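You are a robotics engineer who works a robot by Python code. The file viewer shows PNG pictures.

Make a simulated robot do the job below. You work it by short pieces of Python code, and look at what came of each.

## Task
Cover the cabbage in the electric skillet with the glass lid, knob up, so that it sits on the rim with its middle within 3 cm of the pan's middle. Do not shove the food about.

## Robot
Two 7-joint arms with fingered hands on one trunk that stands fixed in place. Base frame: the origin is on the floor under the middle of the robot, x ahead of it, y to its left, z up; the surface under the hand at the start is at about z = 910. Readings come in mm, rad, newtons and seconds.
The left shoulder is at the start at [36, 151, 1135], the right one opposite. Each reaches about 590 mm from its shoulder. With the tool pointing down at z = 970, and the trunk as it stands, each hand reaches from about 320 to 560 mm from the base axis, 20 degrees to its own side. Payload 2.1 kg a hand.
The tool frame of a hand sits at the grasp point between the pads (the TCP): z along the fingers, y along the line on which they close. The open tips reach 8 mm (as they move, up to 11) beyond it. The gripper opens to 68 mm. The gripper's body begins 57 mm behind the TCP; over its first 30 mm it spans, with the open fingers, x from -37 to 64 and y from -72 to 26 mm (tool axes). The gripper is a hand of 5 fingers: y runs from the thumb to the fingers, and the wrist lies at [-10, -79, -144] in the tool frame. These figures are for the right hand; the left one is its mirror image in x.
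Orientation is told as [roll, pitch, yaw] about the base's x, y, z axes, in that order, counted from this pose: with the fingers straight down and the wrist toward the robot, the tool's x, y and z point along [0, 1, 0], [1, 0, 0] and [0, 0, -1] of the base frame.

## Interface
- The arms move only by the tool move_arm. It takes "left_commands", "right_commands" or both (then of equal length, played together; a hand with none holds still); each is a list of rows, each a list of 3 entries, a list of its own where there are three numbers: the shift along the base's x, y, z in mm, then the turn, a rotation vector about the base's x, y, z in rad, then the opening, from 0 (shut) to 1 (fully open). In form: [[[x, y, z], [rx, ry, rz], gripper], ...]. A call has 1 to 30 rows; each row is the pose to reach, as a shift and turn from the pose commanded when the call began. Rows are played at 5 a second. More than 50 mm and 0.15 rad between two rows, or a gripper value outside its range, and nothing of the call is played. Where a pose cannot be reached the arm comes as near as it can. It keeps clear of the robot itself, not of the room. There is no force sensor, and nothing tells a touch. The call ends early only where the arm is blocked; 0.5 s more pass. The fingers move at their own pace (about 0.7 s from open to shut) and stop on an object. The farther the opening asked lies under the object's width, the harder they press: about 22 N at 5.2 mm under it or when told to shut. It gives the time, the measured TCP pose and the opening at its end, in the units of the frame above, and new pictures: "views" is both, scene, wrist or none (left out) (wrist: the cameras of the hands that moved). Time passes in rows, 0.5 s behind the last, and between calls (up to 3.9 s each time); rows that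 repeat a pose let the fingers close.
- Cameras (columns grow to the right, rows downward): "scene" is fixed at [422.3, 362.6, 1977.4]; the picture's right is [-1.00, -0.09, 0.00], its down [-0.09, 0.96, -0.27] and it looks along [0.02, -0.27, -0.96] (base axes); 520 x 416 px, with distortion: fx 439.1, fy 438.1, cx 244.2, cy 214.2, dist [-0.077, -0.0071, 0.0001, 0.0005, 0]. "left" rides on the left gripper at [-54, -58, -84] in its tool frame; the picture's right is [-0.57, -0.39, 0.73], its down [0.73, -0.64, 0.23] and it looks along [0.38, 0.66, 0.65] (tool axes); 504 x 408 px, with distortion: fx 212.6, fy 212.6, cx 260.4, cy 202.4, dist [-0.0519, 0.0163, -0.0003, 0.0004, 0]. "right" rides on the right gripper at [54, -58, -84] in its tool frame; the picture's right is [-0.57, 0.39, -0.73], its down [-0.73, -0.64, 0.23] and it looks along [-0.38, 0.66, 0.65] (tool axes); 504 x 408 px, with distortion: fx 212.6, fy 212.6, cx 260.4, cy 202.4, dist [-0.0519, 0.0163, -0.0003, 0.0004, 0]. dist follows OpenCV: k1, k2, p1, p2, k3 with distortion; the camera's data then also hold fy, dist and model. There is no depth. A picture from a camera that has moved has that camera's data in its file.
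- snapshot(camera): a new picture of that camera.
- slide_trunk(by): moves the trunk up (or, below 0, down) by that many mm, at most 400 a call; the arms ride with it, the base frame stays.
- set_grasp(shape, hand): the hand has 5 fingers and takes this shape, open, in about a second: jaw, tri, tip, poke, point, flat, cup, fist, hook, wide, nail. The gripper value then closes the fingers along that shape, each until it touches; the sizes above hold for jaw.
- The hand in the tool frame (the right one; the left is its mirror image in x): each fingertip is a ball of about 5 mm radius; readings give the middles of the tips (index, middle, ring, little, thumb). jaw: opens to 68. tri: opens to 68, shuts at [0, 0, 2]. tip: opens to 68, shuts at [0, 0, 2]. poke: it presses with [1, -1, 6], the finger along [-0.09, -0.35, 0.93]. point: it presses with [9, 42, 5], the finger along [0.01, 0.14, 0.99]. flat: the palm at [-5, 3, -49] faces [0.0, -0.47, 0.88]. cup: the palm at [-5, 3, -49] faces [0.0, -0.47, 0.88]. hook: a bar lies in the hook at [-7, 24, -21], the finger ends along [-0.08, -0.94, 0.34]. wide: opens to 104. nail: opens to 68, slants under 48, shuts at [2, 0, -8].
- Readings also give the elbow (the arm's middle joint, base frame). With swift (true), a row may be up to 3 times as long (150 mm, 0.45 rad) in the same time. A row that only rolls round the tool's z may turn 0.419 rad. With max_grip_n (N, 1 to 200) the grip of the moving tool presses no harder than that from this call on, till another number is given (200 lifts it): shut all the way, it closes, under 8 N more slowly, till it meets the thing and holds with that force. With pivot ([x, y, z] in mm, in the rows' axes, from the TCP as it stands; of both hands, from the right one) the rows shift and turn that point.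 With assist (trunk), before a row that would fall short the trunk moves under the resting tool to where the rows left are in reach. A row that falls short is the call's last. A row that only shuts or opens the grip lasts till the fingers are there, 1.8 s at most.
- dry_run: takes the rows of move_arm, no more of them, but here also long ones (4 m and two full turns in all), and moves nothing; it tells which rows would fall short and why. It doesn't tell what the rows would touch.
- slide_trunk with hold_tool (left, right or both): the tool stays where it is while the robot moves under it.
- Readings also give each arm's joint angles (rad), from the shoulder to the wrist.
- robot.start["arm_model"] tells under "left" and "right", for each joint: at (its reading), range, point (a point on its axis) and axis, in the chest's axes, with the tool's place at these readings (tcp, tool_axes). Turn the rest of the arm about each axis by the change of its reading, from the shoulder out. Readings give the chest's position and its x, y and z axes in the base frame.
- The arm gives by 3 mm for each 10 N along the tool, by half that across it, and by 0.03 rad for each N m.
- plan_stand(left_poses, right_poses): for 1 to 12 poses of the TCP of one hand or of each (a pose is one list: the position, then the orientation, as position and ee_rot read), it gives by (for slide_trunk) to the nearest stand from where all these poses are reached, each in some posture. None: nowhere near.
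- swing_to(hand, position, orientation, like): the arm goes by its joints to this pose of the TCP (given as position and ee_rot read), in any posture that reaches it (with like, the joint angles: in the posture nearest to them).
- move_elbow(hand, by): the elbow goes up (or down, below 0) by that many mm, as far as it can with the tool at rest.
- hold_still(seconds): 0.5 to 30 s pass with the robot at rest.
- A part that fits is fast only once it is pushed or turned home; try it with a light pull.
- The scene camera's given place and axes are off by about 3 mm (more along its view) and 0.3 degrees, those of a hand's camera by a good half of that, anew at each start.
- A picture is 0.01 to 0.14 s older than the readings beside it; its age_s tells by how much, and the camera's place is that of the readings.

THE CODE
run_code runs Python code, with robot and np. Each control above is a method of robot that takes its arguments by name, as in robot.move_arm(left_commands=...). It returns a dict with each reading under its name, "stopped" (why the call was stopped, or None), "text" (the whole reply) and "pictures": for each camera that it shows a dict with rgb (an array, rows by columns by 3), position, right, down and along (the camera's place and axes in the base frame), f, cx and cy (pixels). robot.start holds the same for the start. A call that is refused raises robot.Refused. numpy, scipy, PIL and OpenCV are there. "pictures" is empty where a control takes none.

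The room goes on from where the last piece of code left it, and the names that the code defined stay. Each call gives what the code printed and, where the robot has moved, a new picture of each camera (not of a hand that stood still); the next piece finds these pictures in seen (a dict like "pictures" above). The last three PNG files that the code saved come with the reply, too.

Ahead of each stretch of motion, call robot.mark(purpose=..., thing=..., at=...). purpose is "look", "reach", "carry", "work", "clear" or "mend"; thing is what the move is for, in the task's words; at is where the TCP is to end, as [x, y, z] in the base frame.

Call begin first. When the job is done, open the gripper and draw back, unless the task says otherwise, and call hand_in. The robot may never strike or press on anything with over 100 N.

Request:
begin()

```text
The code runs in /workdir/runs/start0.
clock: 0.0
left_position: [367.1, 193.8, 1309.9]
left_ee_rot: [0.0, 0.001, 0.002]
left_opening: 67.8
left_shape: jaw
left_fingertips: [[-4.0, 38.6, 1.8], [6.6, 38.2, 3.3], [17.6, 39.7, 0.5], [28.3, 36.6, -11.9], [-0.7, -39.0, 1.0]]
left_joint angles: [2.358, 0.468, -1.014, 0.806, 1.183, -2.023, 0.265]
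left_elbow: [180.1, 230.4, 1276.4]
right_position: [400.4, -107.5, 1253.2]
right_ee_rot: [0.0, 0.003, -0.001]
right_opening: 67.6
right_shape: jaw
right_fingertips: [[3.7, 38.1, 1.3], [-7.4, 39.1, 2.9], [-17.9, 39.5, 0.0], [-28.0, 37.9, -12.0], [-0.3, -39.2, 1.4]]
right_joint angles: [2.049, 0.307, -0.813, 1.093, 0.997, -2.025, 0.555]
right_elbow: [226.6, -199.4, 1235.7]
trunk travel left (down, up): [-375.0, 529.0]
chest position: [21.1, 0.6, 1134.8]
chest axes: [[0.997, -0.0002, -0.0774], [0.0002, 1.0, -0.0004], [0.0774, 0.0004, 0.997]]
at 0 s; pictures: scene, right, left
```

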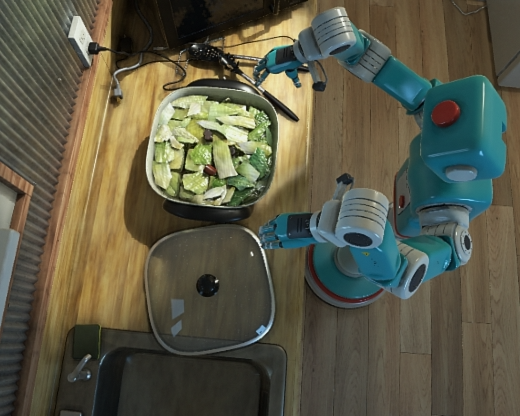

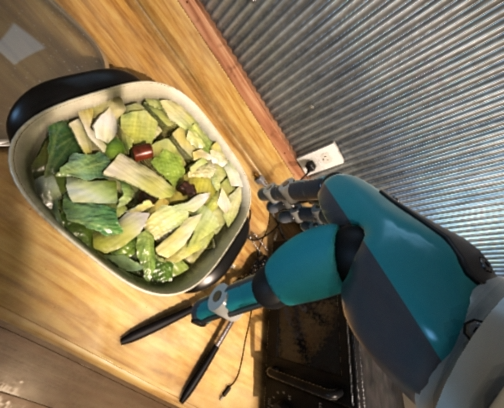

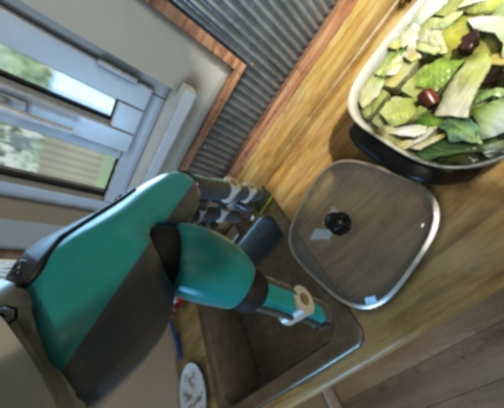

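```python
import cv2
from PIL import Image
S=robot.start
print(S.keys())
for k,p in S['pictures'].items():
    print(k,{a:b for a,b in p.items() if a!='rgb'})
P0=S['pictures']
def crop(p,box,s,name):
    im=Image.fromarray(p['rgb']).crop(box); im=im.resize((im.width*s,im.height*s),Image.BICUBIC); im.save(name)
crop(P0['scene'],(120,60,320,370),4,'a.png')
crop(P0['left'],(270,0,504,330),4,'b.png')
crop(P0['right'],(0,30,290,320),4,'c.png')
print(S['arm_model'])
```

```text
dict_keys(['stopped', 'text', 'clock', 'left_position', 'left_ee_rot', 'left_opening', 'left_shape', 'left_fingertips', 'left_joint angles', 'left_elbow', 'right_position', 'right_ee_rot', 'right_opening', 'right_shape', 'right_fingertips', 'right_joint angles', 'right_elbow', 'trunk travel left (down, up)', 'chest position', 'chest axes', 'pictures', 'arm_model'])
scene {'position': array([ 422.3,  362.6, 1977.4]), 'right': array([-0.9961, -0.0883,  0.    ]), 'down': array([-0.085 ,  0.9589, -0.2707]), 'along': array([ 0.0239, -0.2696, -0.9627]), 'f': 439.1, 'cx': 244.2, 'cy': 214.2, 'fy': 438.1, 'dist': array([-0.077 , -0.0071,  0.0001,  0.0005,  0.    ]), 'model': 'radial', 'age_s': 0.053}
right {'position': array([ 342.2,  -53.8, 1336.6]), 'right': array([ 0.3878, -0.5642,  0.7288]), 'down': array([-0.6392, -0.7343, -0.2284]), 'along': array([ 0.6641, -0.3773, -0.6454]), 'f': 212.6, 'cx': 260.4, 'cy': 202.4, 'fy': 212.6, 'dist': array([-0.0519,  0.0163, -0.0003,  0.0004,  0.    ]), 'model': 'radial', 'age_s': 0.041}
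left {'position': array([ 308.9,  138.5, 1392.1]), 'right': array([-0.3882, -0.5671, -0.7265]), 'down': array([-0.6402,  0.733 , -0.2301]), 'along': array([ 0.6629,  0.3758, -0.6476]), 'f': 212.6, 'cx': 260.4, 'cy': 202.4, 'fy': 212.6, 'dist': array([-0.0519,  0.0163, -0.0003,  0.0004,  0.    ]), 'model': 'radial', 'age_s': 0.038}
{'left': {'at': [2.35742, 0.46722, -1.01491, 0.80582, 1.18298, -2.02284, 0.26477], 'range': [[-1.15192, 2.96706], [-0.40143, 2.56563], [-2.56563, 2.56563], [0.03491, 2.51327], [-2.86234, 2.86234], [-2.00713, 2.00713], [-3.00197, 3.00197]], 'point': [[14.7, 91.2, 0.0], [14.7, 150.4, 0.0], [55.8, 179.9, 41.6], [149.1, 229.5, 155.0], [185.5, 235.9, 213.7], [234.6, 203.6, 337.5], [271.2, 203.6, 296.5]], 'axis': [[0.0, -1.0, -0.0004], [-0.7112, -0.0003, 0.703], [-0.6276, -0.4502, -0.6351], [0.7712, -0.4709, -0.4283], [-0.3579, 0.2355, -0.9036], [-0.1957, -0.9651, -0.1741], [-0.665, 0.0001, 0.7469]], 'slides': [False, False, False, False, False, False, False], 'tcp': [325.3, 193.7, 200.6], 'tool_axes': [[0.0002, 1.0, 0.0], [0.9967, -0.0002, 0.0816], [0.0816, 0.0, -0.9967]]}, 'right': {'at': [2.04832, 0.307, -0.81263, 1.0917, 0.99693, -2.02476, 0.55571], 'range': [[-1.15192, 2.96706], [-0.40143, 2.56563], [-2.56563, 2.56563], [0.03491, 2.51327], [-2.86234, 2.86234], [-2.00713, 2.00713], [-3.00197, 3.00197]], 'point': [[14.7, -92.1, -0.1], [14.7, -151.3, -0.1], [70.1, -171.1, 28.9], [196.0, -199.8, 114.4], [234.5, -184.0, 169.9], [272.7, -119.0, 284.4], [309.3, -119.0, 243.3]], 'axis': [[0.0, -1.0, -0.0004], [0.4636, 0.0004, -0.886], [0.8446, -0.3023, 0.4418], [-0.5207, -0.6557, 0.5468], [0.2789, 0.4747, 0.8348], [0.3949, -0.8491, 0.3508], [0.6645, 0.0002, -0.7473]], 'slides': [False, False, False, False, False, False, False], 'tcp': [363.3, -109.0, 147.4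], 'tool_axes': [[-0.0007, 1.0, -0.0003], [0.9967, 0.0007, 0.0809], [0.0809, -0.0003, -0.9967]]}}
at 0 s; pictures: a.png, b.png, c.png
```

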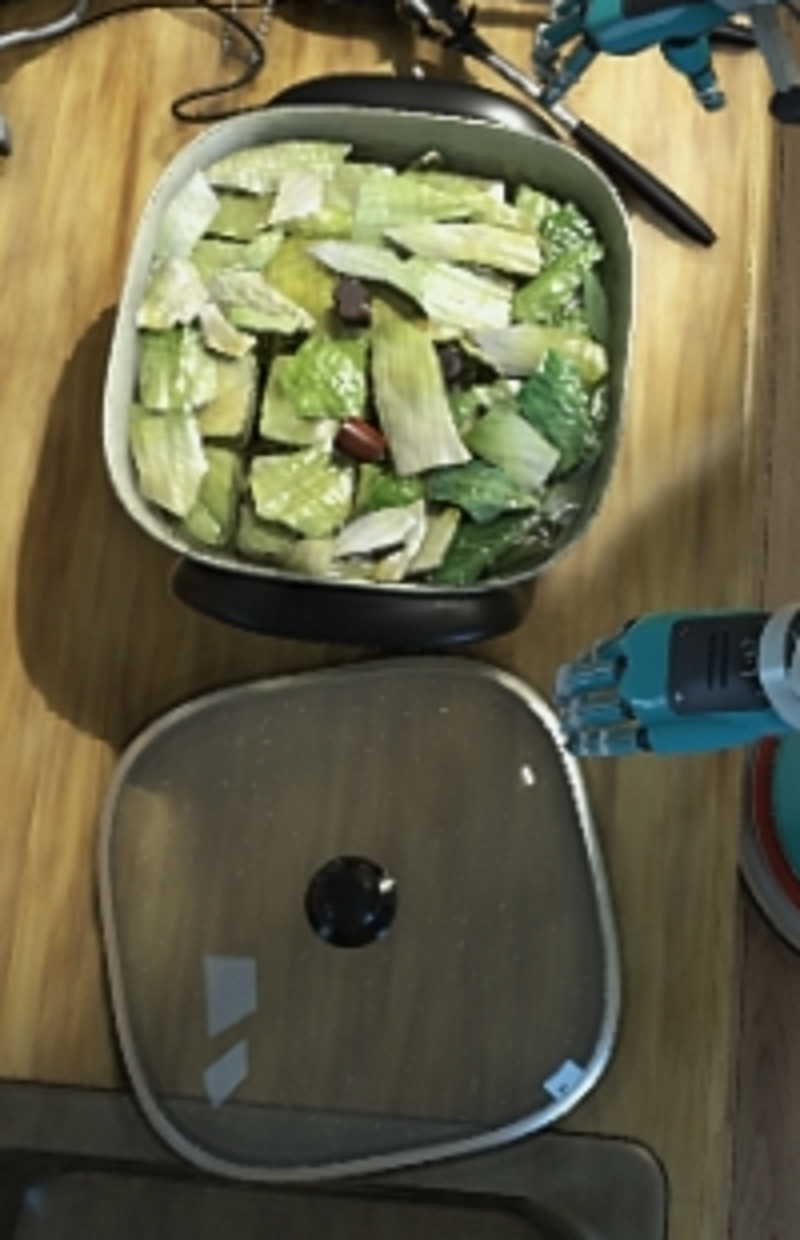

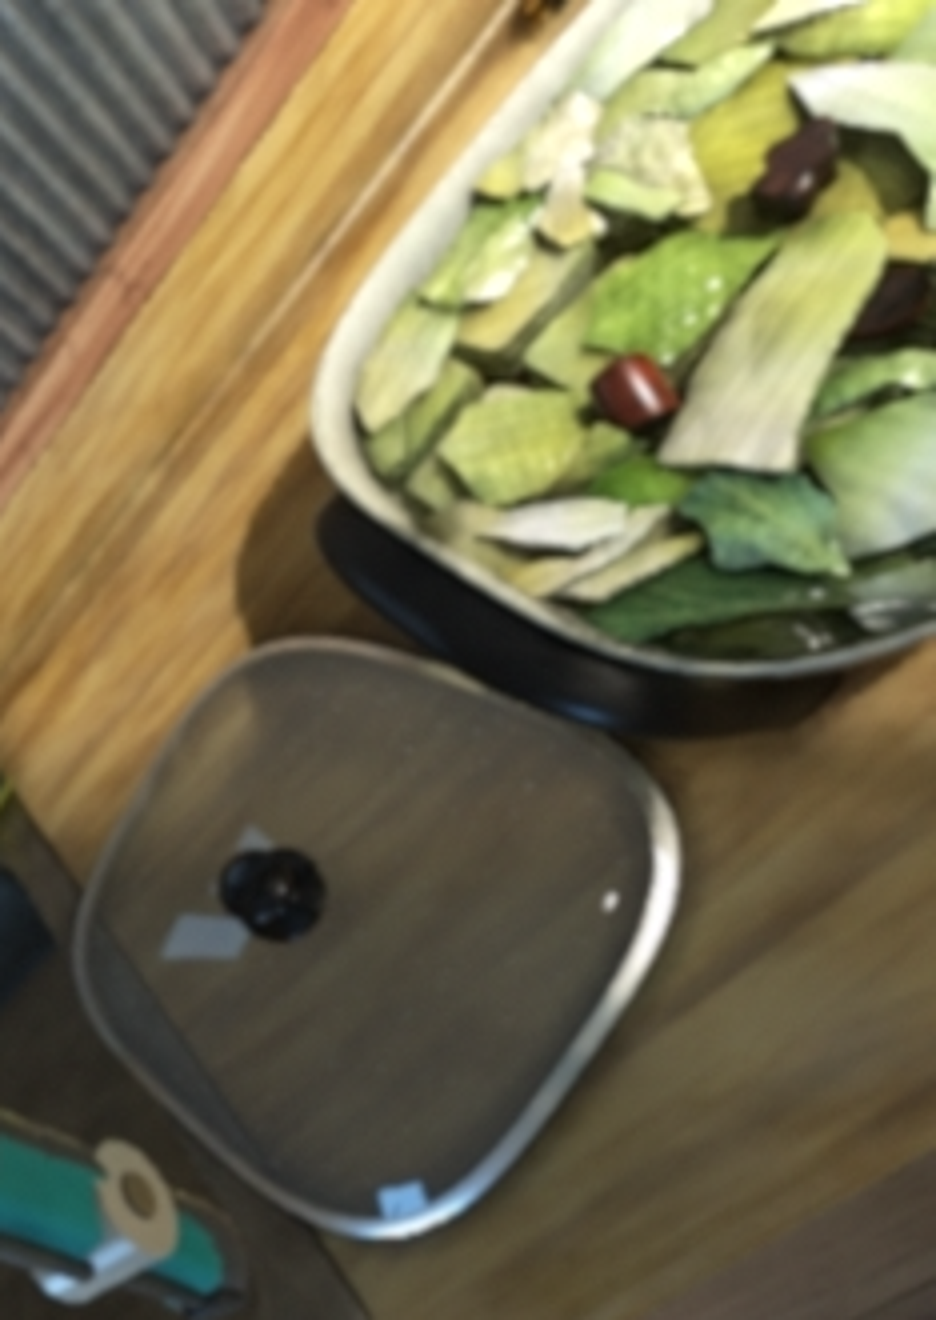

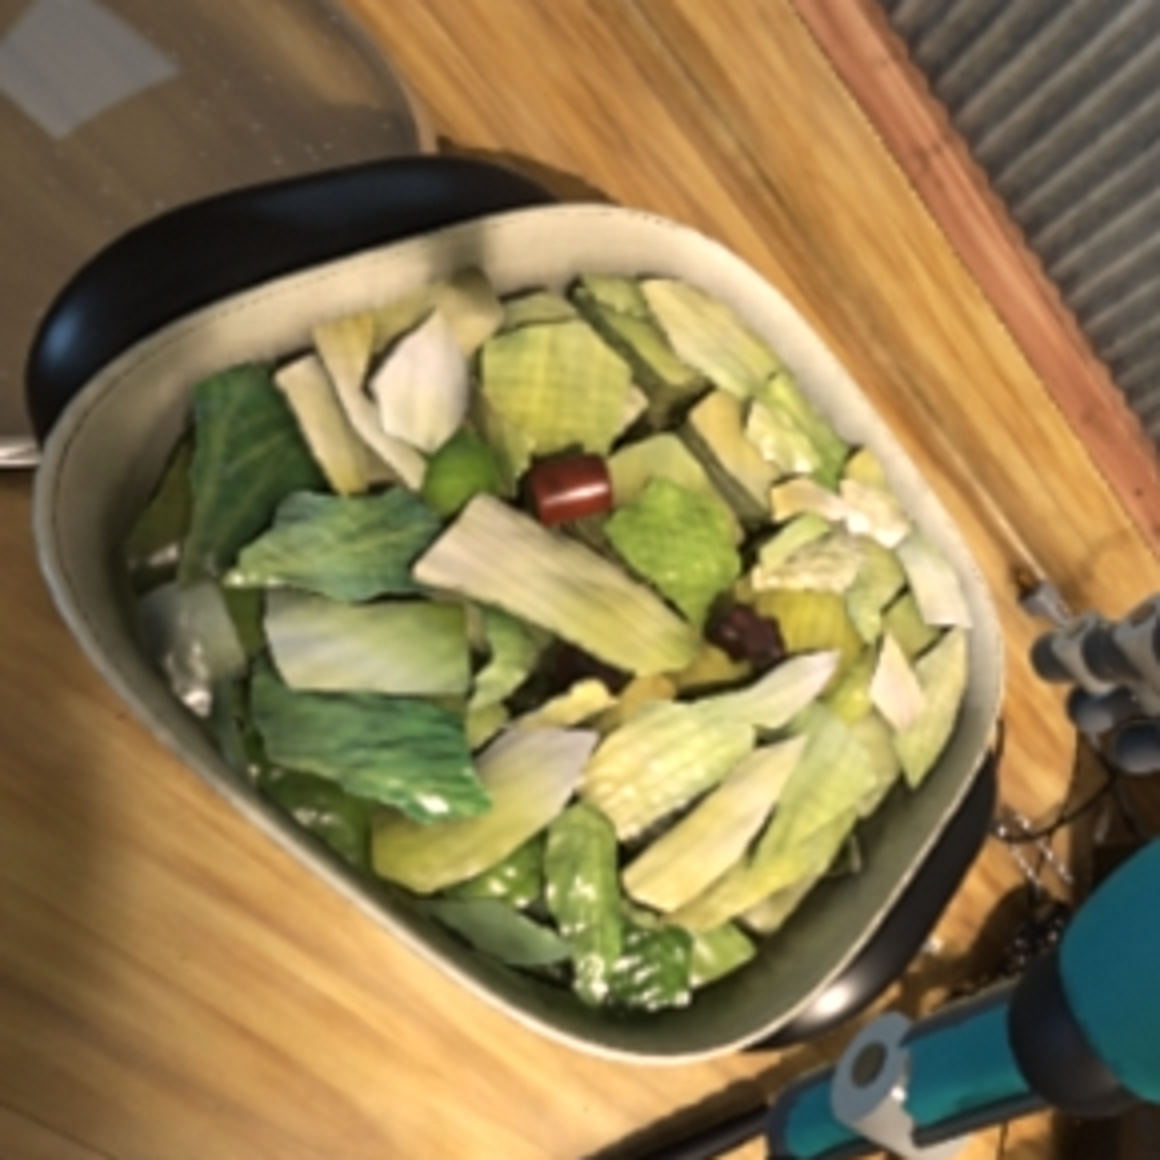

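```python
from scipy.optimize import least_squares
def KK(p): return np.array([[p['f'],0,p['cx']],[0,p.get('fy',p['f']),p['cy']],[0,0,1.]])
def RR(p): return np.array([p['right'],p['down'],p['along']])
def ray(p,uv):
    n=cv2.undistortPointsIter(np.array(uv,float).reshape(-1,1,2),KK(p),np.array(p['dist'],float),None,None,(3,50,1e-9)).reshape(-1,2) if hasattr(cv2,'undistortPointsIter') else cv2.undistortPoints(np.array(uv,float).reshape(-1,1,2),KK(p),np.array(p['dist'],float)).reshape(-1,2)
    d=np.c_[n,np.ones(len(n))]@RR(p)
    return d/np.linalg.norm(d,axis=1)[:,None]
def onz(p,uv,z):
    d=ray(p,uv); t=(z-p['position'][2])/d[:,2]
    return p['position']+d*t[:,None]
def proj(p,X):
    X=np.array(X,float).reshape(-1,3); c=(X-p['position'])@RR(p).T
    return cv2.projectPoints(c,np.zeros(3),np.zeros(3),KK(p),np.array(p['dist'],float))[0].reshape(-1,2)
def tri(obs):
    A=np.zeros((3,3));b=np.zeros(3);L=[]
    for p,uv in obs:
        d=ray(p,[uv])[0];M=np.eye(3)-np.outer(d,d);A+=M;b+=M@p['position'];L.append((M,p['position']))
    X=np.linalg.solve(A,b)
    return X,[round(float(np.linalg.norm(M@(X-o))),1) for M,o in L]
def un(pts,box,s): return (np.array(pts,float)+.5)/s-.5+np.array(box[:2])
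A=lambda pts:un(pts,(120,60),4);B=lambda pts:un(pts,(270,0),4);C=lambda pts:un(pts,(0,30),4)
sc,le,ri=P0['scene'],P0['left'],P0['right']
print('red',tri([(sc,A([362,440])),(le,B([636,391])),(ri,C([570,488]))]))
print('knob',tri([(sc,A([351,902])),(le,B([283,893]))]))
print('knob',tri([(sc,A([351,902])),(le,B([260,885]))]))
pan={'scene':A([(330,104),(250,110),(200,133),(160,175),(135,235),(118,310),(105,400),(106,470),(130,520),(180,555),(260,576),(350,588),(440,594),(510,587),(560,560),(598,510),(620,430),(633,340),(636,260),(622,195),(585,153),(520,125),(430,109)]),
'left':B([(588,0),(520,90),(450,170),(380,260),(330,340),(311,410),(325,470),(380,523),(470,580),(560,632),(640,668),(730,678),(830,668),(930,636)]),
'right':C([(590,203),(500,213),(400,240),(300,273),(200,315),(110,365),(55,425),(32,500),(45,580),(100,675),(200,775),(300,860),(400,940),(500,1008),(580,1048),(670,1064),(750,1046),(820,990),(900,890),(970,780),(1002,690),(995,610),(950,530),(870,420),(790,320),(720,245),(660,213)])}
lid={'scene':A([(430,655),(350,663),(250,683),(170,713),(120,760),(99,830),(100,920),(110,1010),(135,1100),(180,1158),(260,1182),(350,1175),(450,1157),(540,1128),(595,1080),(620,1010),(615,920),(600,830),(578,745),(545,692),(495,662)]),
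'left':B([(310,636),(250,652),(200,700),(150,775),(105,855),(75,930),(80,1000),(130,1075),(200,1145),(280,1205),(340,1234),(400,1240),(460,1212),(530,1135),(600,1040),(660,950),(682,880),(668,805),(620,747),(450,664),(380,643)])}
def shape(q,n=400):
    cx,cy,z,a,b,th,e=q[:7]
    t=np.linspace(0,2*np.pi,n)
    r=(np.abs(np.cos(t)/a)**e+np.abs(np.sin(t)/b)**e)**(-1/e)
    return np.c_[cx+r*np.cos(t+th),cy+r*np.sin(t+th),np.full(n,z)]
def res(q,D,PP):
    cx,cy,z,a,b,th,e=q[:7];o=[]
    for k,uv in D.items():
        X=onz(PP[k],uv,z)[:,:2]-[cx,cy]
        t=np.arctan2(X[:,1],X[:,0])-th
        r=(np.abs(np.cos(t)/a)**e+np.abs(np.sin(t)/b)**e)**(-1/e)
        o+=list(np.linalg.norm(X,axis=1)-r)
    return np.array(o)
np.set_printoptions(precision=3,suppress=True,linewidth=150)
fp=least_squares(res,[500,-50,1030,150,150,0,3.5],args=(pan,P0));print('pan',fp.x,np.std(fp.fun));print(fp.fun.round(1))
fl=least_squares(res,[500,250,915,150,150,0.2,3.5],args=(lid,P0));print('lid',fl.x,np.std(fl.fun));print(fl.fun.round(1))
for D,f in((pan,fp),(lid,fl)):
  for k in D:
    g=least_squares(lambda v:res([v[0],v[1],f.x[2],*v[2:]],{k:D[k]},P0),np.delete(f.x,2));print(k,g.x,np.std(g.fun))
```

```text
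red (array([ 536.30762832,  -14.27146018, 1011.00488688]), [4.1, 3.7, 0.6])
knob (array([520.95561057, 250.72930947, 944.96610847]), [3.5, 3.5])
knob (array([519.69774551, 252.07256244, 971.0480383 ]), [5.3, 5.3])
pan [ 536.785  -73.355 1022.624  152.885  153.878   -0.016    3.427] 2.2408997407151547
[-0.7 -1.3 -2.7 -1.9 -1.  -0.1 -0.6  1.5  2.7  2.9  3.2  4.2  4.3  4.6  2.3  0.6 -0.   2.1  1.9  2.   0.4 -0.4  1.4  6.2 -0.6  2.8  3.   1.2 -2.7
 -3.6 -3.9 -4.1 -4.  -1.7 -2.1 -1.2 -0.5  0.4  0.2  0.4 -0.1 -1.3 -1.  -1.3 -1.5 -1.2 -0.6 -0.8 -0.3  0.  -0.6 -0.6 -0.7  0.3 -0.7  0.5  0.7  0.2
  1.3 -2.9 -4.  -4.8  1.7  2.2]
lid [519.12  252.367 914.226 152.602 153.507   0.249   3.369] 2.377014863043919
[-2.8 -3.  -5.2 -6.  -3.4 -1.2  0.6  0.8  0.4  1.8  1.7  1.3  0.6  0.2  0.1  1.3  1.2  1.6  1.8  1.2 -0.7  3.3  3.  -1.2 -1.  -0.5  1.7  1.5  0.3
 -0.4 -4.3 -3.3 -0.9 -0.7 -2.  -2.1 -0.2  0.8  1.3  2.4  5.2  4.7]
scene [535.842 -71.33  153.255 155.891  -0.029   3.378] 0.7768409172118744
left [535.626 -96.387 155.377 172.826  -0.037   3.627] 0.9190020803361372
right [536.417 -73.549 151.129 153.724  -0.01    3.538] 1.2710742863035724
scene [517.678 254.337 153.583 152.038   0.258   3.347] 1.0783081170713689
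left [520.433 250.289 151.757 155.083   0.251   3.389] 1.3236074042872423
at 0 s; pictures: none, as the robot has not moved
```

```python
def cropg(p,box,s,name,g=0.55):
    a=(255*(p['rgb']/255.)**g).astype(np.uint8)
    im=Image.fromarray(a).crop(box); im=im.resize((im.width*s,im.height*s),Image.BICUBIC); im.save(name)
cropg(sc,(187,265,227,305),20,'a.png')
cropg(le,(318,203,358,243),20,'b.png')
crop(sc,(0,0,520,416),2,'c.png')
```

```text
at 0 s; pictures: a.png, b.png, c.png
```

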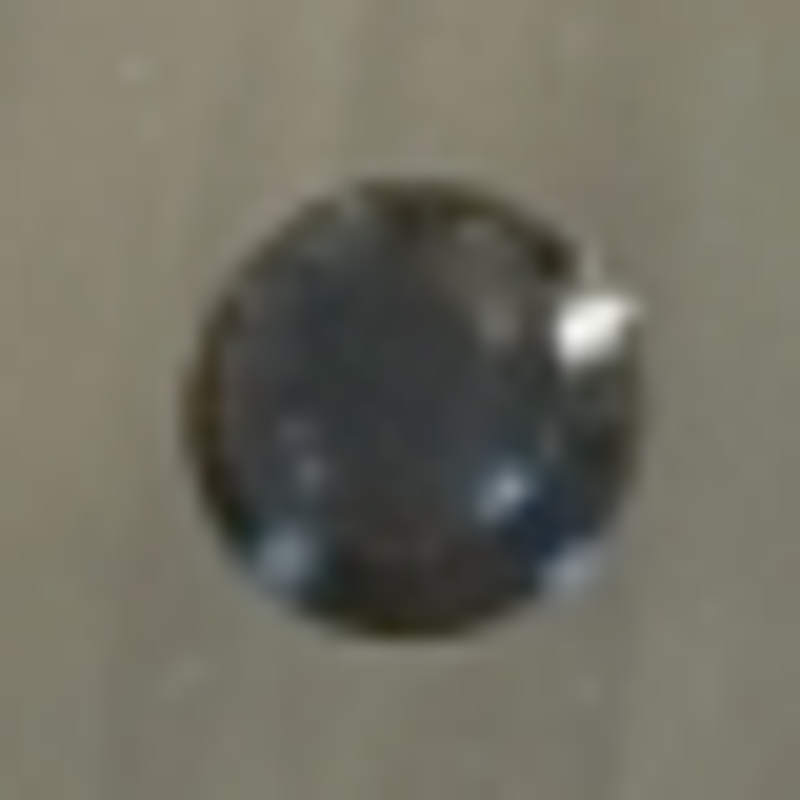

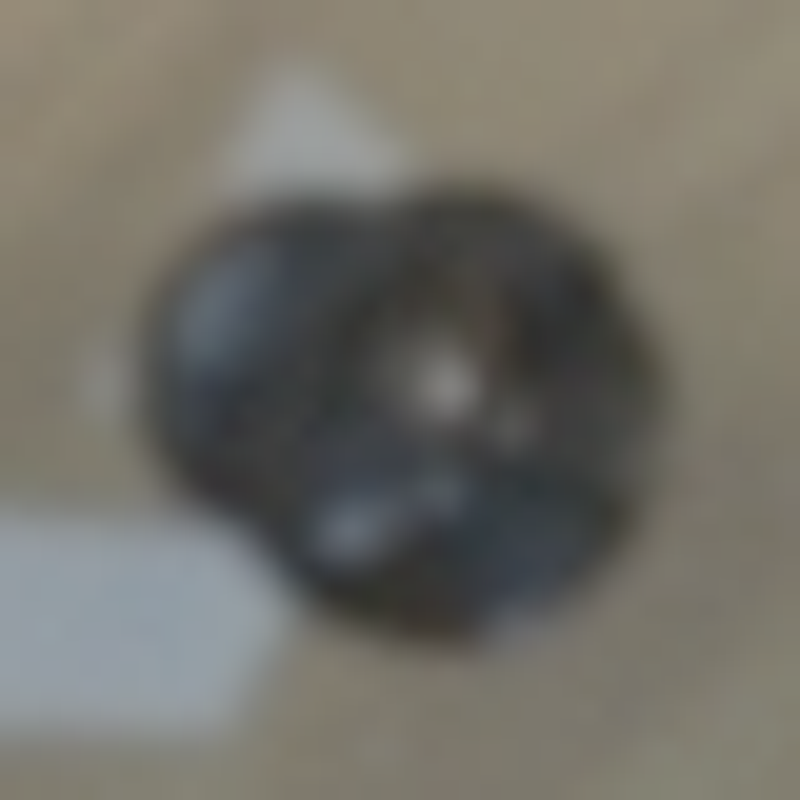

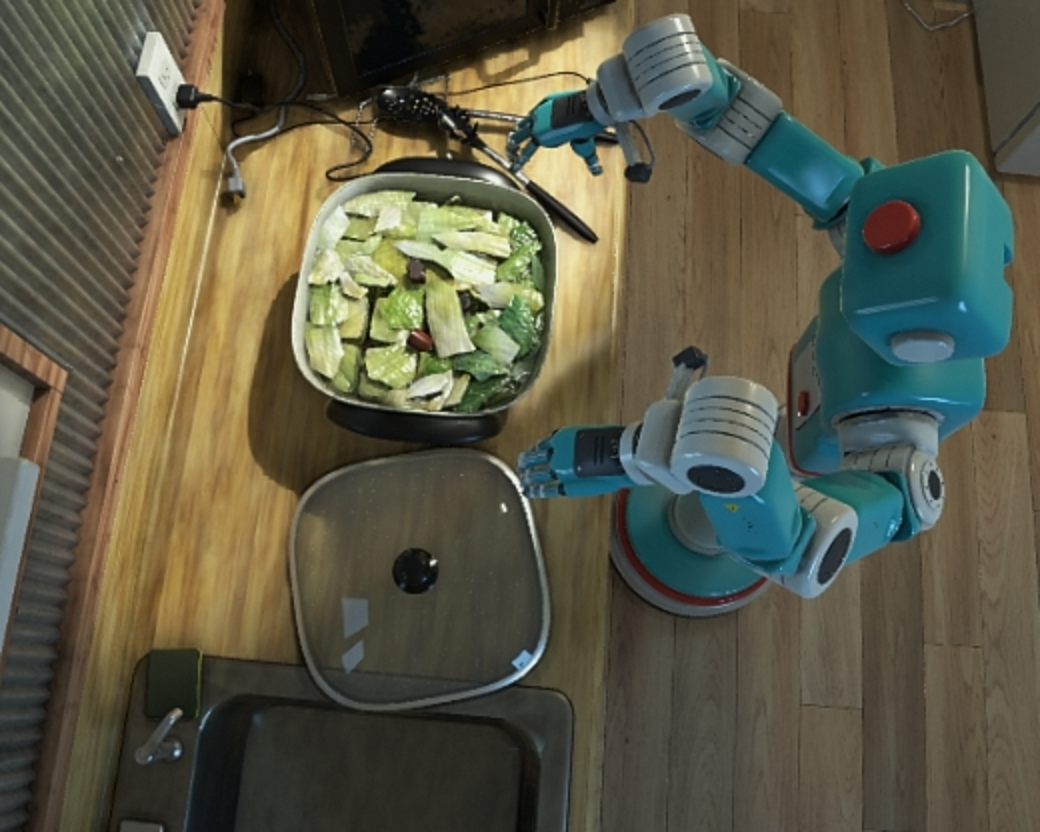

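```python
from scipy.spatial.transform import Rotation as Ro
a20=lambda p:un(p,(187,265),20); b20=lambda p:un(p,(318,203),20)
print('foot',tri([(sc,a20([413,410])),(le,b20([455,415]))]))
print('cap',tri([(sc,a20([385,400])),(le,b20([310,368]))]))
print(onz(le,b20([(455,180),(455,650),(665,410)]),945))
print(onz(le,b20([(310,190),(140,370),(220,530)]),975))
def rows_to(way,p0,r0=np.zeros(3),step=35,rstep=0.1):
    pass
p0=np.array(S['left_position'])
for yaw in (0,0.14,0.28):
    print(yaw,robot.plan_stand(left_poses=[[519,252,965,0,0,yaw],[519,252,1110,0,0,yaw],[536,-73,1110,0,0,yaw-.275],[536,-73,1075,0,0,yaw-.275],[536,-73,1140,0,0,yaw-.275]])['text'])
    rr=[[list(np.array(p)-p0),[0,0,y],1] for p,y in (([470,235,1040],yaw),([519,252,1010],yaw),([519,252,965],yaw),([519,252,1120],yaw),([536,-73,1120],yaw-.275),([536,-73,1075],yaw-.275),([536,-73,1130],yaw-.275),([420,100,1200],yaw-.275))]
    print(robot.dry_run(left_commands=rr)['text'])
```

```text
foot (array([521.005, 251.047, 944.831]), [2.8, 2.8])
cap (array([522.035, 252.725, 973.996]), [3.5, 3.5])
[[543.087 231.051 945.   ]
 [503.371 266.56  945.   ]
 [506.392 231.565 945.   ]]
[[538.835 237.018 975.   ]
 [538.526 264.609 975.   ]
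 [518.264 269.214 975.   ]]
0 by: None
left hand would fall short: row 4, 5, 6, 7, 8 (row 4: the arm is stretched; short by 49.0 mm and 0.0 rad; another posture of the arm reaches the last pose; with assist the robot looks for a place from which the rows are in reach)
left fingertips at the last pose, as now bent (base frame): [[454.0, 86.0, 1197.0], [458.0, 96.0, 1196.0], [461.0, 107.0, 1199.0], [462.0, 117.0, 1211.0], [381.0, 111.0, 1198.0]]
0.14 by: None
left hand would fall short: row 4, 5, 6, 7, 8 (row 4: the arm is stretched; short by 30.0 mm and 0.0 rad; another posture of the arm reaches the last pose; with assist the robot looks for a place from which the rows are in reach)
left fingertips at the last pose, as now bent (base frame): [[455.0, 91.0, 1197.0], [458.0, 102.0, 1196.0], [459.0, 113.0, 1199.0], [459.0, 123.0, 1211.0], [380.0, 105.0, 1198.0]]
0.28 by: None
left hand would fall short: row 4, 5, 6, 7, 8 (row 4: the arm is stretched; short by 26.0 mm and 0.0 rad; another posture of the arm reaches the last pose; with assist the robot looks for a place from which the rows are in reach)
left fingertips at the last pose, as now bent (base frame): [[456.0, 96.0, 1197.0], [457.0, 107.0, 1196.0], [457.0, 118.0, 1199.0], [455.0, 128.0, 1211.0], [379.0, 100.0, 1198.0]]
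at 0 s; pictures: scene
```

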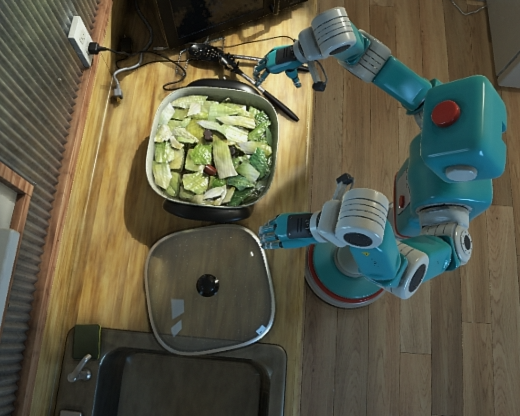

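```python
def ps(poses):
    r=robot.plan_stand(left_poses=poses); return r['text']
for pitch in (0,-0.2,-0.35,-0.5,-0.65):
  for yaw in (-0.2,-0.4,-0.6):
    print(pitch,yaw,'|',ps([[536,-73,1075,0,pitch,yaw]]),'|',ps([[536,-73,1075,0,pitch,yaw],[536,-73,1115,0,pitch,yaw],[519,252,965,0,pitch,yaw+.275],[519,252,1110,0,pitch,yaw+.275]]))
for x in (560,600,650,700):
  for z in (700,800,900,1000,1100):
    print(x,z,ps([[x,151,z,0,0,0]]),end=' ; ')
  print()
```

```text
0 -0.2 | by: None | by: None
0 -0.4 | by: None | by: None
0 -0.6 | by: None | by: None
-0.2 -0.2 | by: None | by: None
-0.2 -0.4 | by: None | by: None
-0.2 -0.6 | by: None | by: None
-0.35 -0.2 | by: None | by: None
-0.35 -0.4 | by: None | by: None
-0.35 -0.6 | by: None | by: None
-0.5 -0.2 | by: None | by: None
-0.5 -0.4 | by: None | by: None
-0.5 -0.6 | by: None | by: None
-0.65 -0.2 | by: 0.0 | by: None
-0.65 -0.4 | by: 0.0 | by: 0.0
-0.65 -0.6 | by: None | by: None
560 700 by: -300.0 ; 560 800 by: None ; 560 900 by: None ; 560 1000 by: None ; 560 1100 by: None ; 
600 700 by: None ; 600 800 by: None ; 600 900 by: None ; 600 1000 by: None ; 600 1100 by: None ; 
650 700 by: None ; 650 800 by: None ; 650 900 by: None ; 650 1000 by: None ; 650 1100 by: None ; 
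700 700 by: None ; 700 800 by: None ; 700 900 by: None ; 700 1000 by: None ; 700 1100 by: None ;
at 0 s; pictures: scene
```

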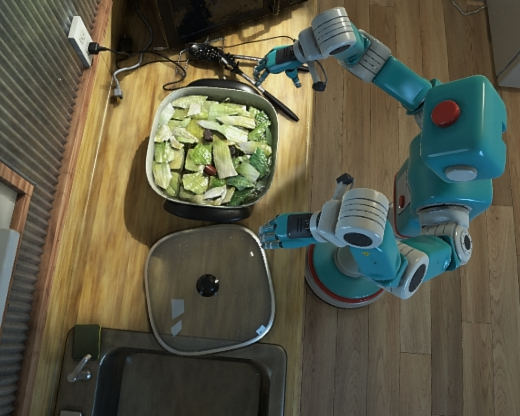

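```python
AM=S['arm_model']['left']
CH=np.array(S['chest position']);CA=np.array(S['chest axes']).T
R0=np.array([[0,1,0],[1,0,0],[0,0,-1.]]).T
lo,hi=np.array(AM['range']).T
def fk(q,CH=CH,CA=CA):
    R=np.eye(3);t=np.zeros(3);pts=[]
    for i in range(7):
        a=np.array(AM['axis'][i]);a=a/np.linalg.norm(a);p=np.array(AM['point'][i])
        pts.append(CA@(R@p+t)+CH)
        Ri=Ro.from_rotvec(a*(q[i]-AM['at'][i])).as_matrix()
        t=R@(p-Ri@p)+t;R=R@Ri
    return CA@(R@np.array(AM['tcp'])+t)+CH, CA@R@np.array(AM['tool_axes']).T, np.array(pts)
print(fk(S['left_joint angles']))
def ik(p,R,q0,dz=0):
    def f(q):
        x,Rx,_=fk(q,CH+[0,0,dz])
        return np.r_[x-p,200*Ro.from_matrix(Rx@R.T).as_rotvec(),0.3*(q-q0)]
    s=least_squares(f,np.clip(q0,lo+.02,hi-.02),bounds=(lo+.01,hi-.01))
    return s.x,np.linalg.norm(s.fun[:6])
def ori(phi,th,az):
    # side tilt phi about tool y (little finger down), then pinch line raised by th, then yaw
    return Ro.from_rotvec([0,0,az]).as_matrix()@Ro.from_rotvec([0,-th,0]).as_matrix()@Ro.from_rotvec([-phi,0,0]).as_matrix()@R0
sh=fk(S['left_joint angles'])[2][1]
W=np.array([10,-79,-144.])
for phi,th in ((50,0),(55,0),(45,5),(50,5),(40,10),(45,10),(35,15),(40,15),(25,20),(0,30)):
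    best=None
    for az in np.arange(-1,1.6,.05):
        R=ori(np.radians(phi),np.radians(th),az);R2=ori(np.radians(phi),np.radians(th),az+.275)
        d=[np.linalg.norm(np.array(p)+r@W-sh) for p,r in(([536,-73,1080],R),([536,-73,1110],R),([520,252,968],R2),([520,252,1110],R2))]
        if best is None or max(d)<best[0]: best=(max(d),az,d)
    R=ori(np.radians(phi),np.radians(th),best[1]);R2=ori(np.radians(phi),np.radians(th),best[1]+.275)
    print(phi,th,round(best[1],2),np.round(best[2]),R[:,0],R[:,2])
    q0=np.array([1.2,.3,-.8,.6,1,-.8,0.])
    print('   ',*ik(np.array([536,-73,1110]),R,q0),*ik(np.array([520,252,968]),R2,q0))
```

```text
(array([ 360.786,  194.511, 1309.814]), array([[ 0.   ,  1.   ,  0.005],
       [ 1.   , -0.   , -0.002],
       [-0.002,  0.005, -1.   ]]), array([[  35.774,   91.797, 1133.626],
       [  35.786,  150.997, 1133.602],
       [  79.949,  180.551, 1171.895],
       [ 181.648,  230.303, 1277.758],
       [ 222.424,  236.773, 1333.5  ],
       [ 280.823,  204.63 , 1453.236],
       [ 314.18 ,  204.563, 1409.556]]))
50 0 0.55 [408. 412. 375. 371.] [-0.336  0.548 -0.766] [ 0.4   -0.653 -0.643]
    [ 1.534 -0.197 -0.736  0.706  0.359 -1.045  1.568] 0.0017521187732034422 [ 0.804  0.494 -0.148  1.209  0.515 -0.883  1.082] 0.002049165994281468
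55 0 0.6 [402. 405. 371. 363.] [-0.324  0.473 -0.819] [ 0.463 -0.676 -0.574]
    [ 1.435 -0.197 -0.653  0.835  0.2   -1.054  1.656] 0.0018239366458165985 [ 0.743  0.406 -0.007  1.25   0.437 -0.848  1.074] 0.0020382995754205917
45 5 0.5 [410. 414. 374. 371.] [-0.285  0.65  -0.704] [ 0.393 -0.591 -0.704]
    [ 1.569 -0.207 -0.787  0.662  0.378 -1.033  1.473] 0.0016579967672741213 [ 0.815  0.508 -0.19   1.218  0.484 -0.88   1.015] 0.0019892988591669247
50 5 0.5 [404. 407. 373. 367.] [-0.25   0.596 -0.763] [ 0.416 -0.645 -0.64 ]
    [ 1.469 -0.18  -0.691  0.8    0.283 -1.021  1.493] 0.0017462098580519813 [ 0.771  0.483 -0.114  1.221  0.534 -0.814  0.965] 0.00202820848024354
40 10 0.4 [411. 415. 375. 372.] [-0.196  0.749 -0.633] [ 0.373 -0.54  -0.754]
    [ 1.585 -0.202 -0.814  0.644  0.416 -1.001  1.322] 0.0015558816134490184 [ 0.833  0.549 -0.257  1.208  0.536 -0.842  0.895] 0.0019385139035802234
45 10 0.45 [405. 408. 372. 366.] [-0.197  0.69  -0.696] [ 0.418 -0.583 -0.696]
    [ 1.494 -0.182 -0.737  0.778  0.287 -1.015  1.408] 0.0016696698409885372 [ 0.774  0.493 -0.144  1.235  0.496 -0.808  0.898] 0.0019700693446746296
35 15 0.3 [410. 414. 375. 372.] [-0.1    0.826 -0.554] [ 0.372 -0.485 -0.791]
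    [ 1.583 -0.194 -0.828  0.656  0.424 -0.975  1.186] 0.0014666497560938475 [ 0.839  0.576 -0.302  1.208  0.569 -0.799  0.774] 0.0018758187426821144
40 15 0.35 [405. 408. 373. 367.] [-0.106  0.777 -0.621] [ 0.407 -0.536 -0.74 ]
    [ 1.502 -0.172 -0.758  0.775  0.318 -0.984  1.265] 0.0015934219548471755 [ 0.787  0.535 -0.208  1.226  0.552 -0.764  0.779] 0.0019227442697454583
25 20 0.1 [413. 417. 378. 377.] [ 0.053  0.916 -0.397] [ 0.351 -0.39  -0.852]
    [ 1.628 -0.2   -0.876  0.582  0.537 -0.915  0.913] 0.001187047933161356 [ 0.897  0.644 -0.439  1.178  0.69  -0.745  0.566] 0.0016929725785063416
0 30 -0.35 [409. 412. 374. 371.] [0.343 0.939 0.   ] [ 0.47  -0.171 -0.866]
    [ 1.586 -0.153 -0.921  0.704  0.529 -0.848  0.483] 0.000902407120390182 [ 0.909  0.719 -0.581  1.211  0.769 -0.584  0.149] 0.0012918613932437102
at 0 s; pictures: none, as the robot has not moved
```

```python
def Rof(e): return Ro.from_euler('xyz',e).as_matrix()@R0
cmdp=np.array(S['left_position']);cmdR=Rof(S['left_ee_rot'])
def row(p,R,g): return [[float(v) for v in np.array(p)-cmdp],[float(v) for v in Ro.from_matrix(R@cmdR.T).as_rotvec()],float(g)]
for phi,az in((48,.5),(45,.45),(42,.4)):
    Rg=ori(np.radians(phi),0,az+.275);Rp=ori(np.radians(phi),0,az)
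    G=np.array([520,252,968.])
    rr=[row(G-75*Rg[:,2],Rg,1),row(G,Rg,1),row(G+[0,0,145],Rg,1),row([536,-73,1113],Rp,1),row([536,-73,1078],Rp,1),row(np.array([536,-73,1078])-90*Rp[:,2],Rp,1)]
    print(phi,robot.dry_run(left_commands=rr)['text'])
# height of the food
for nm,o in {'big leaf tip':[(sc,A([398,474])),(le,B([661,461])),(ri,C([482,495]))],'big leaf tip2':[(sc,A([470,459])),(le,B([797,470])),(ri,C([414,574]))],
 'white tip':[(sc,A([306,248])),(le,B([790,76])),(ri,C([838,653]))],'tip3':[(sc,A([385,233])),(ri,C([806,737]))],'tip4':[(sc,A([464,334])),(ri,C([598,735]))]}.items(): print(nm,tri(o))
```

```text
48 every row is in reach
left fingertips at the last pose, as now bent (base frame): [[538.0, 0.0, 1139.0], [535.0, 7.0, 1130.0], [531.0, 15.0, 1124.0], [522.0, 28.0, 1124.0], [468.0, -33.0, 1136.0]]
45 every row is in reach
left fingertips at the last pose, as now bent (base frame): [[543.0, -3.0, 1142.0], [541.0, 4.0, 1133.0], [536.0, 13.0, 1128.0], [528.0, 26.0, 1129.0], [472.0, -33.0, 1140.0]]
42 every row is in reach
left fingertips at the last pose, as now bent (base frame): [[548.0, -6.0, 1145.0], [546.0, 1.0, 1137.0], [542.0, 10.0, 1132.0], [534.0, 24.0, 1134.0], [475.0, -33.0, 1143.0]]
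big leaf tip (array([513.862,   1.279, 998.376]), [3.4, 3.4, 0.8])
big leaf tip2 (array([ 471.361,  -10.049, 1003.882]), [3.6, 4.3, 1.8])
white tip (array([ 583.936, -136.962, 1009.248]), [3.5, 2.9, 0.7])
tip3 (array([ 538.3  , -149.848, 1009.413]), [2.5, 2.5])
tip4 (array([483.565, -92.68 , 989.741]), [0.4, 0.4])
at 0 s; pictures: scene
```

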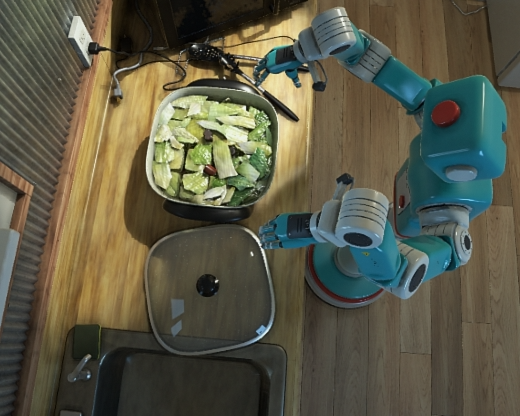

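```python
from scipy.spatial.transform import Slerp
def show(r,h='left'):
    print(r['stopped'],{k:r[k] for k in r if k.startswith(h) or k.startswith('chest') or k=='clock'})
def go(poses,views='both',**kw):
    global cmdp,cmdR
    r=robot.move_arm(left_commands=[row(*x) for x in poses],views=views,**kw)
    cmdp,cmdR=np.array(poses[-1][0],float),poses[-1][1]
    show(r);return r
def ease(n): 
    t=np.arange(1,n+1)/n; return (1-np.cos(np.pi*t))/2
def sl(Ra,Rb,s): return Ro.from_rotvec(s*Ro.from_matrix(Rb@Ra.T).as_rotvec()).as_matrix()@Ra
def bez(P,s):
    P=[np.array(p,float) for p in P]
    while len(P)>1: P=[a*(1-s)+b*s for a,b in zip(P[:-1],P[1:])]
    return P[0]
PHI=np.radians(45);AZ=.45
Rg=ori(PHI,0,AZ+.275);G=np.array([520,252,968.]);pre=G-75*Rg[:,2]
path=[(bez([cmdp,pre-90*Rg[:,2]+[0,0,30],pre],s),sl(cmdR,Rg,s),1) for s in ease(13)]
print(robot.dry_run(left_commands=[row(*x) for x in path])['text'])
print(max(np.linalg.norm(a[0]-b[0]) for a,b in zip(path,path[1:])))
robot.mark(purpose='reach',thing='knob of the glass lid',at=G.tolist())
r=robot.set_grasp(shape='tri',hand='left');show(r)
r1=go(path)
```

```text
every row is in reach
left fingertips at the last pose, as now bent (base frame): [[514.0, 314.0, 1021.0], [510.0, 320.0, 1013.0], [504.0, 327.0, 1007.0], [492.0, 338.0, 1009.0], [454.0, 266.0, 1019.0]]
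43.407252900627334
None {'clock': 0.9, 'left_position': [366.5, 194.6, 1309.6], 'left_ee_rot': [-0.002, 0.003, 0.002], 'left_opening': 64.1, 'left_shape': 'tri', 'left_fingertips': [[-6.1, 37.6, 2.2], [6.3, 39.0, 3.1], [17.7, -5.0, -34.2], [24.0, -6.5, -36.1], [-0.7, -39.0, 1.0]], 'left_joint angles': [2.36, 0.466, -1.016, 0.798, 1.182, -2.023, 0.26], 'left_elbow': [180.1, 230.4, 1276.4], 'chest position': [21.1, 0.6, 1134.8], 'chest axes': [[0.997, 0.0, -0.0774], [-0.0001, 1.0, -0.0004], [0.0774, 0.0004, 0.997]]}
None {'clock': 4.7, 'left_position': [481.8, 293.5, 1020.7], 'left_ee_rot': [-0.787, 0.002, 0.721], 'left_opening': 64.1, 'left_shape': 'tri', 'left_fingertips': [[-6.1, 37.6, 2.2], [6.3, 39.0, 3.1], [17.4, -5.5, -36.5], [24.2, -5.0, -41.1], [-0.7, -39.0, 1.0]], 'left_joint angles': [1.22, 1.131, -1.04, 1.407, 1.14, -0.73, 1.309], 'left_elbow': [144.0, 339.5, 1099.7], "left joints allow a turn about the tool's z of": [0.349, -1.222], 'chest position': [21.9, 1.5, 1135.0], 'chest axes': [[0.997, -0.0001, -0.0774], [0.0, 1.0, -0.0012], [0.0774, 0.0012, 0.997]]}
at 5 s; pictures: scene, left
```

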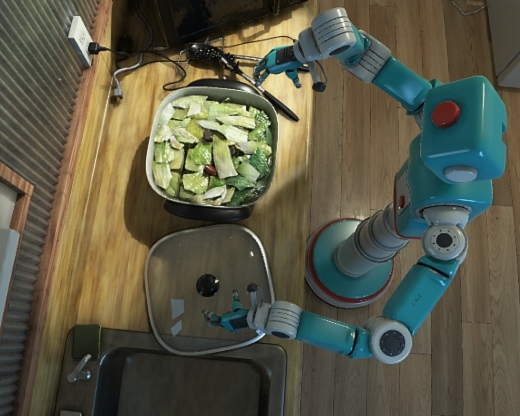

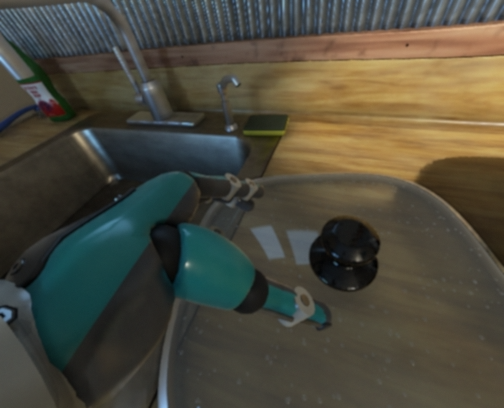

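```python
P1=dict(seen); l1=P1['left']; print({a:b for a,b in l1.items() if a!='rgb'})
cropg(l1,(295,203,395,303),10,'a.png',0.5)
cropg(l1,(140,140,504,408),3,'b.png',0.7)
crop(P1['scene'],(130,210,310,370),5,'c.png')
```

```text
{'position': array([ 424.8,  269.2, 1118.7]), 'right': array([ 0.315, -0.942, -0.114]), 'down': array([-0.717, -0.158, -0.679]), 'along': array([ 0.622,  0.296, -0.725]), 'f': 212.6, 'cx': 260.4, 'cy': 202.4, 'fy': 212.6, 'dist': array([-0.052,  0.016, -0.   ,  0.   ,  0.   ]), 'model': 'radial', 'age_s': 0.037}
at 5 s; pictures: a.png, b.png, c.png
```

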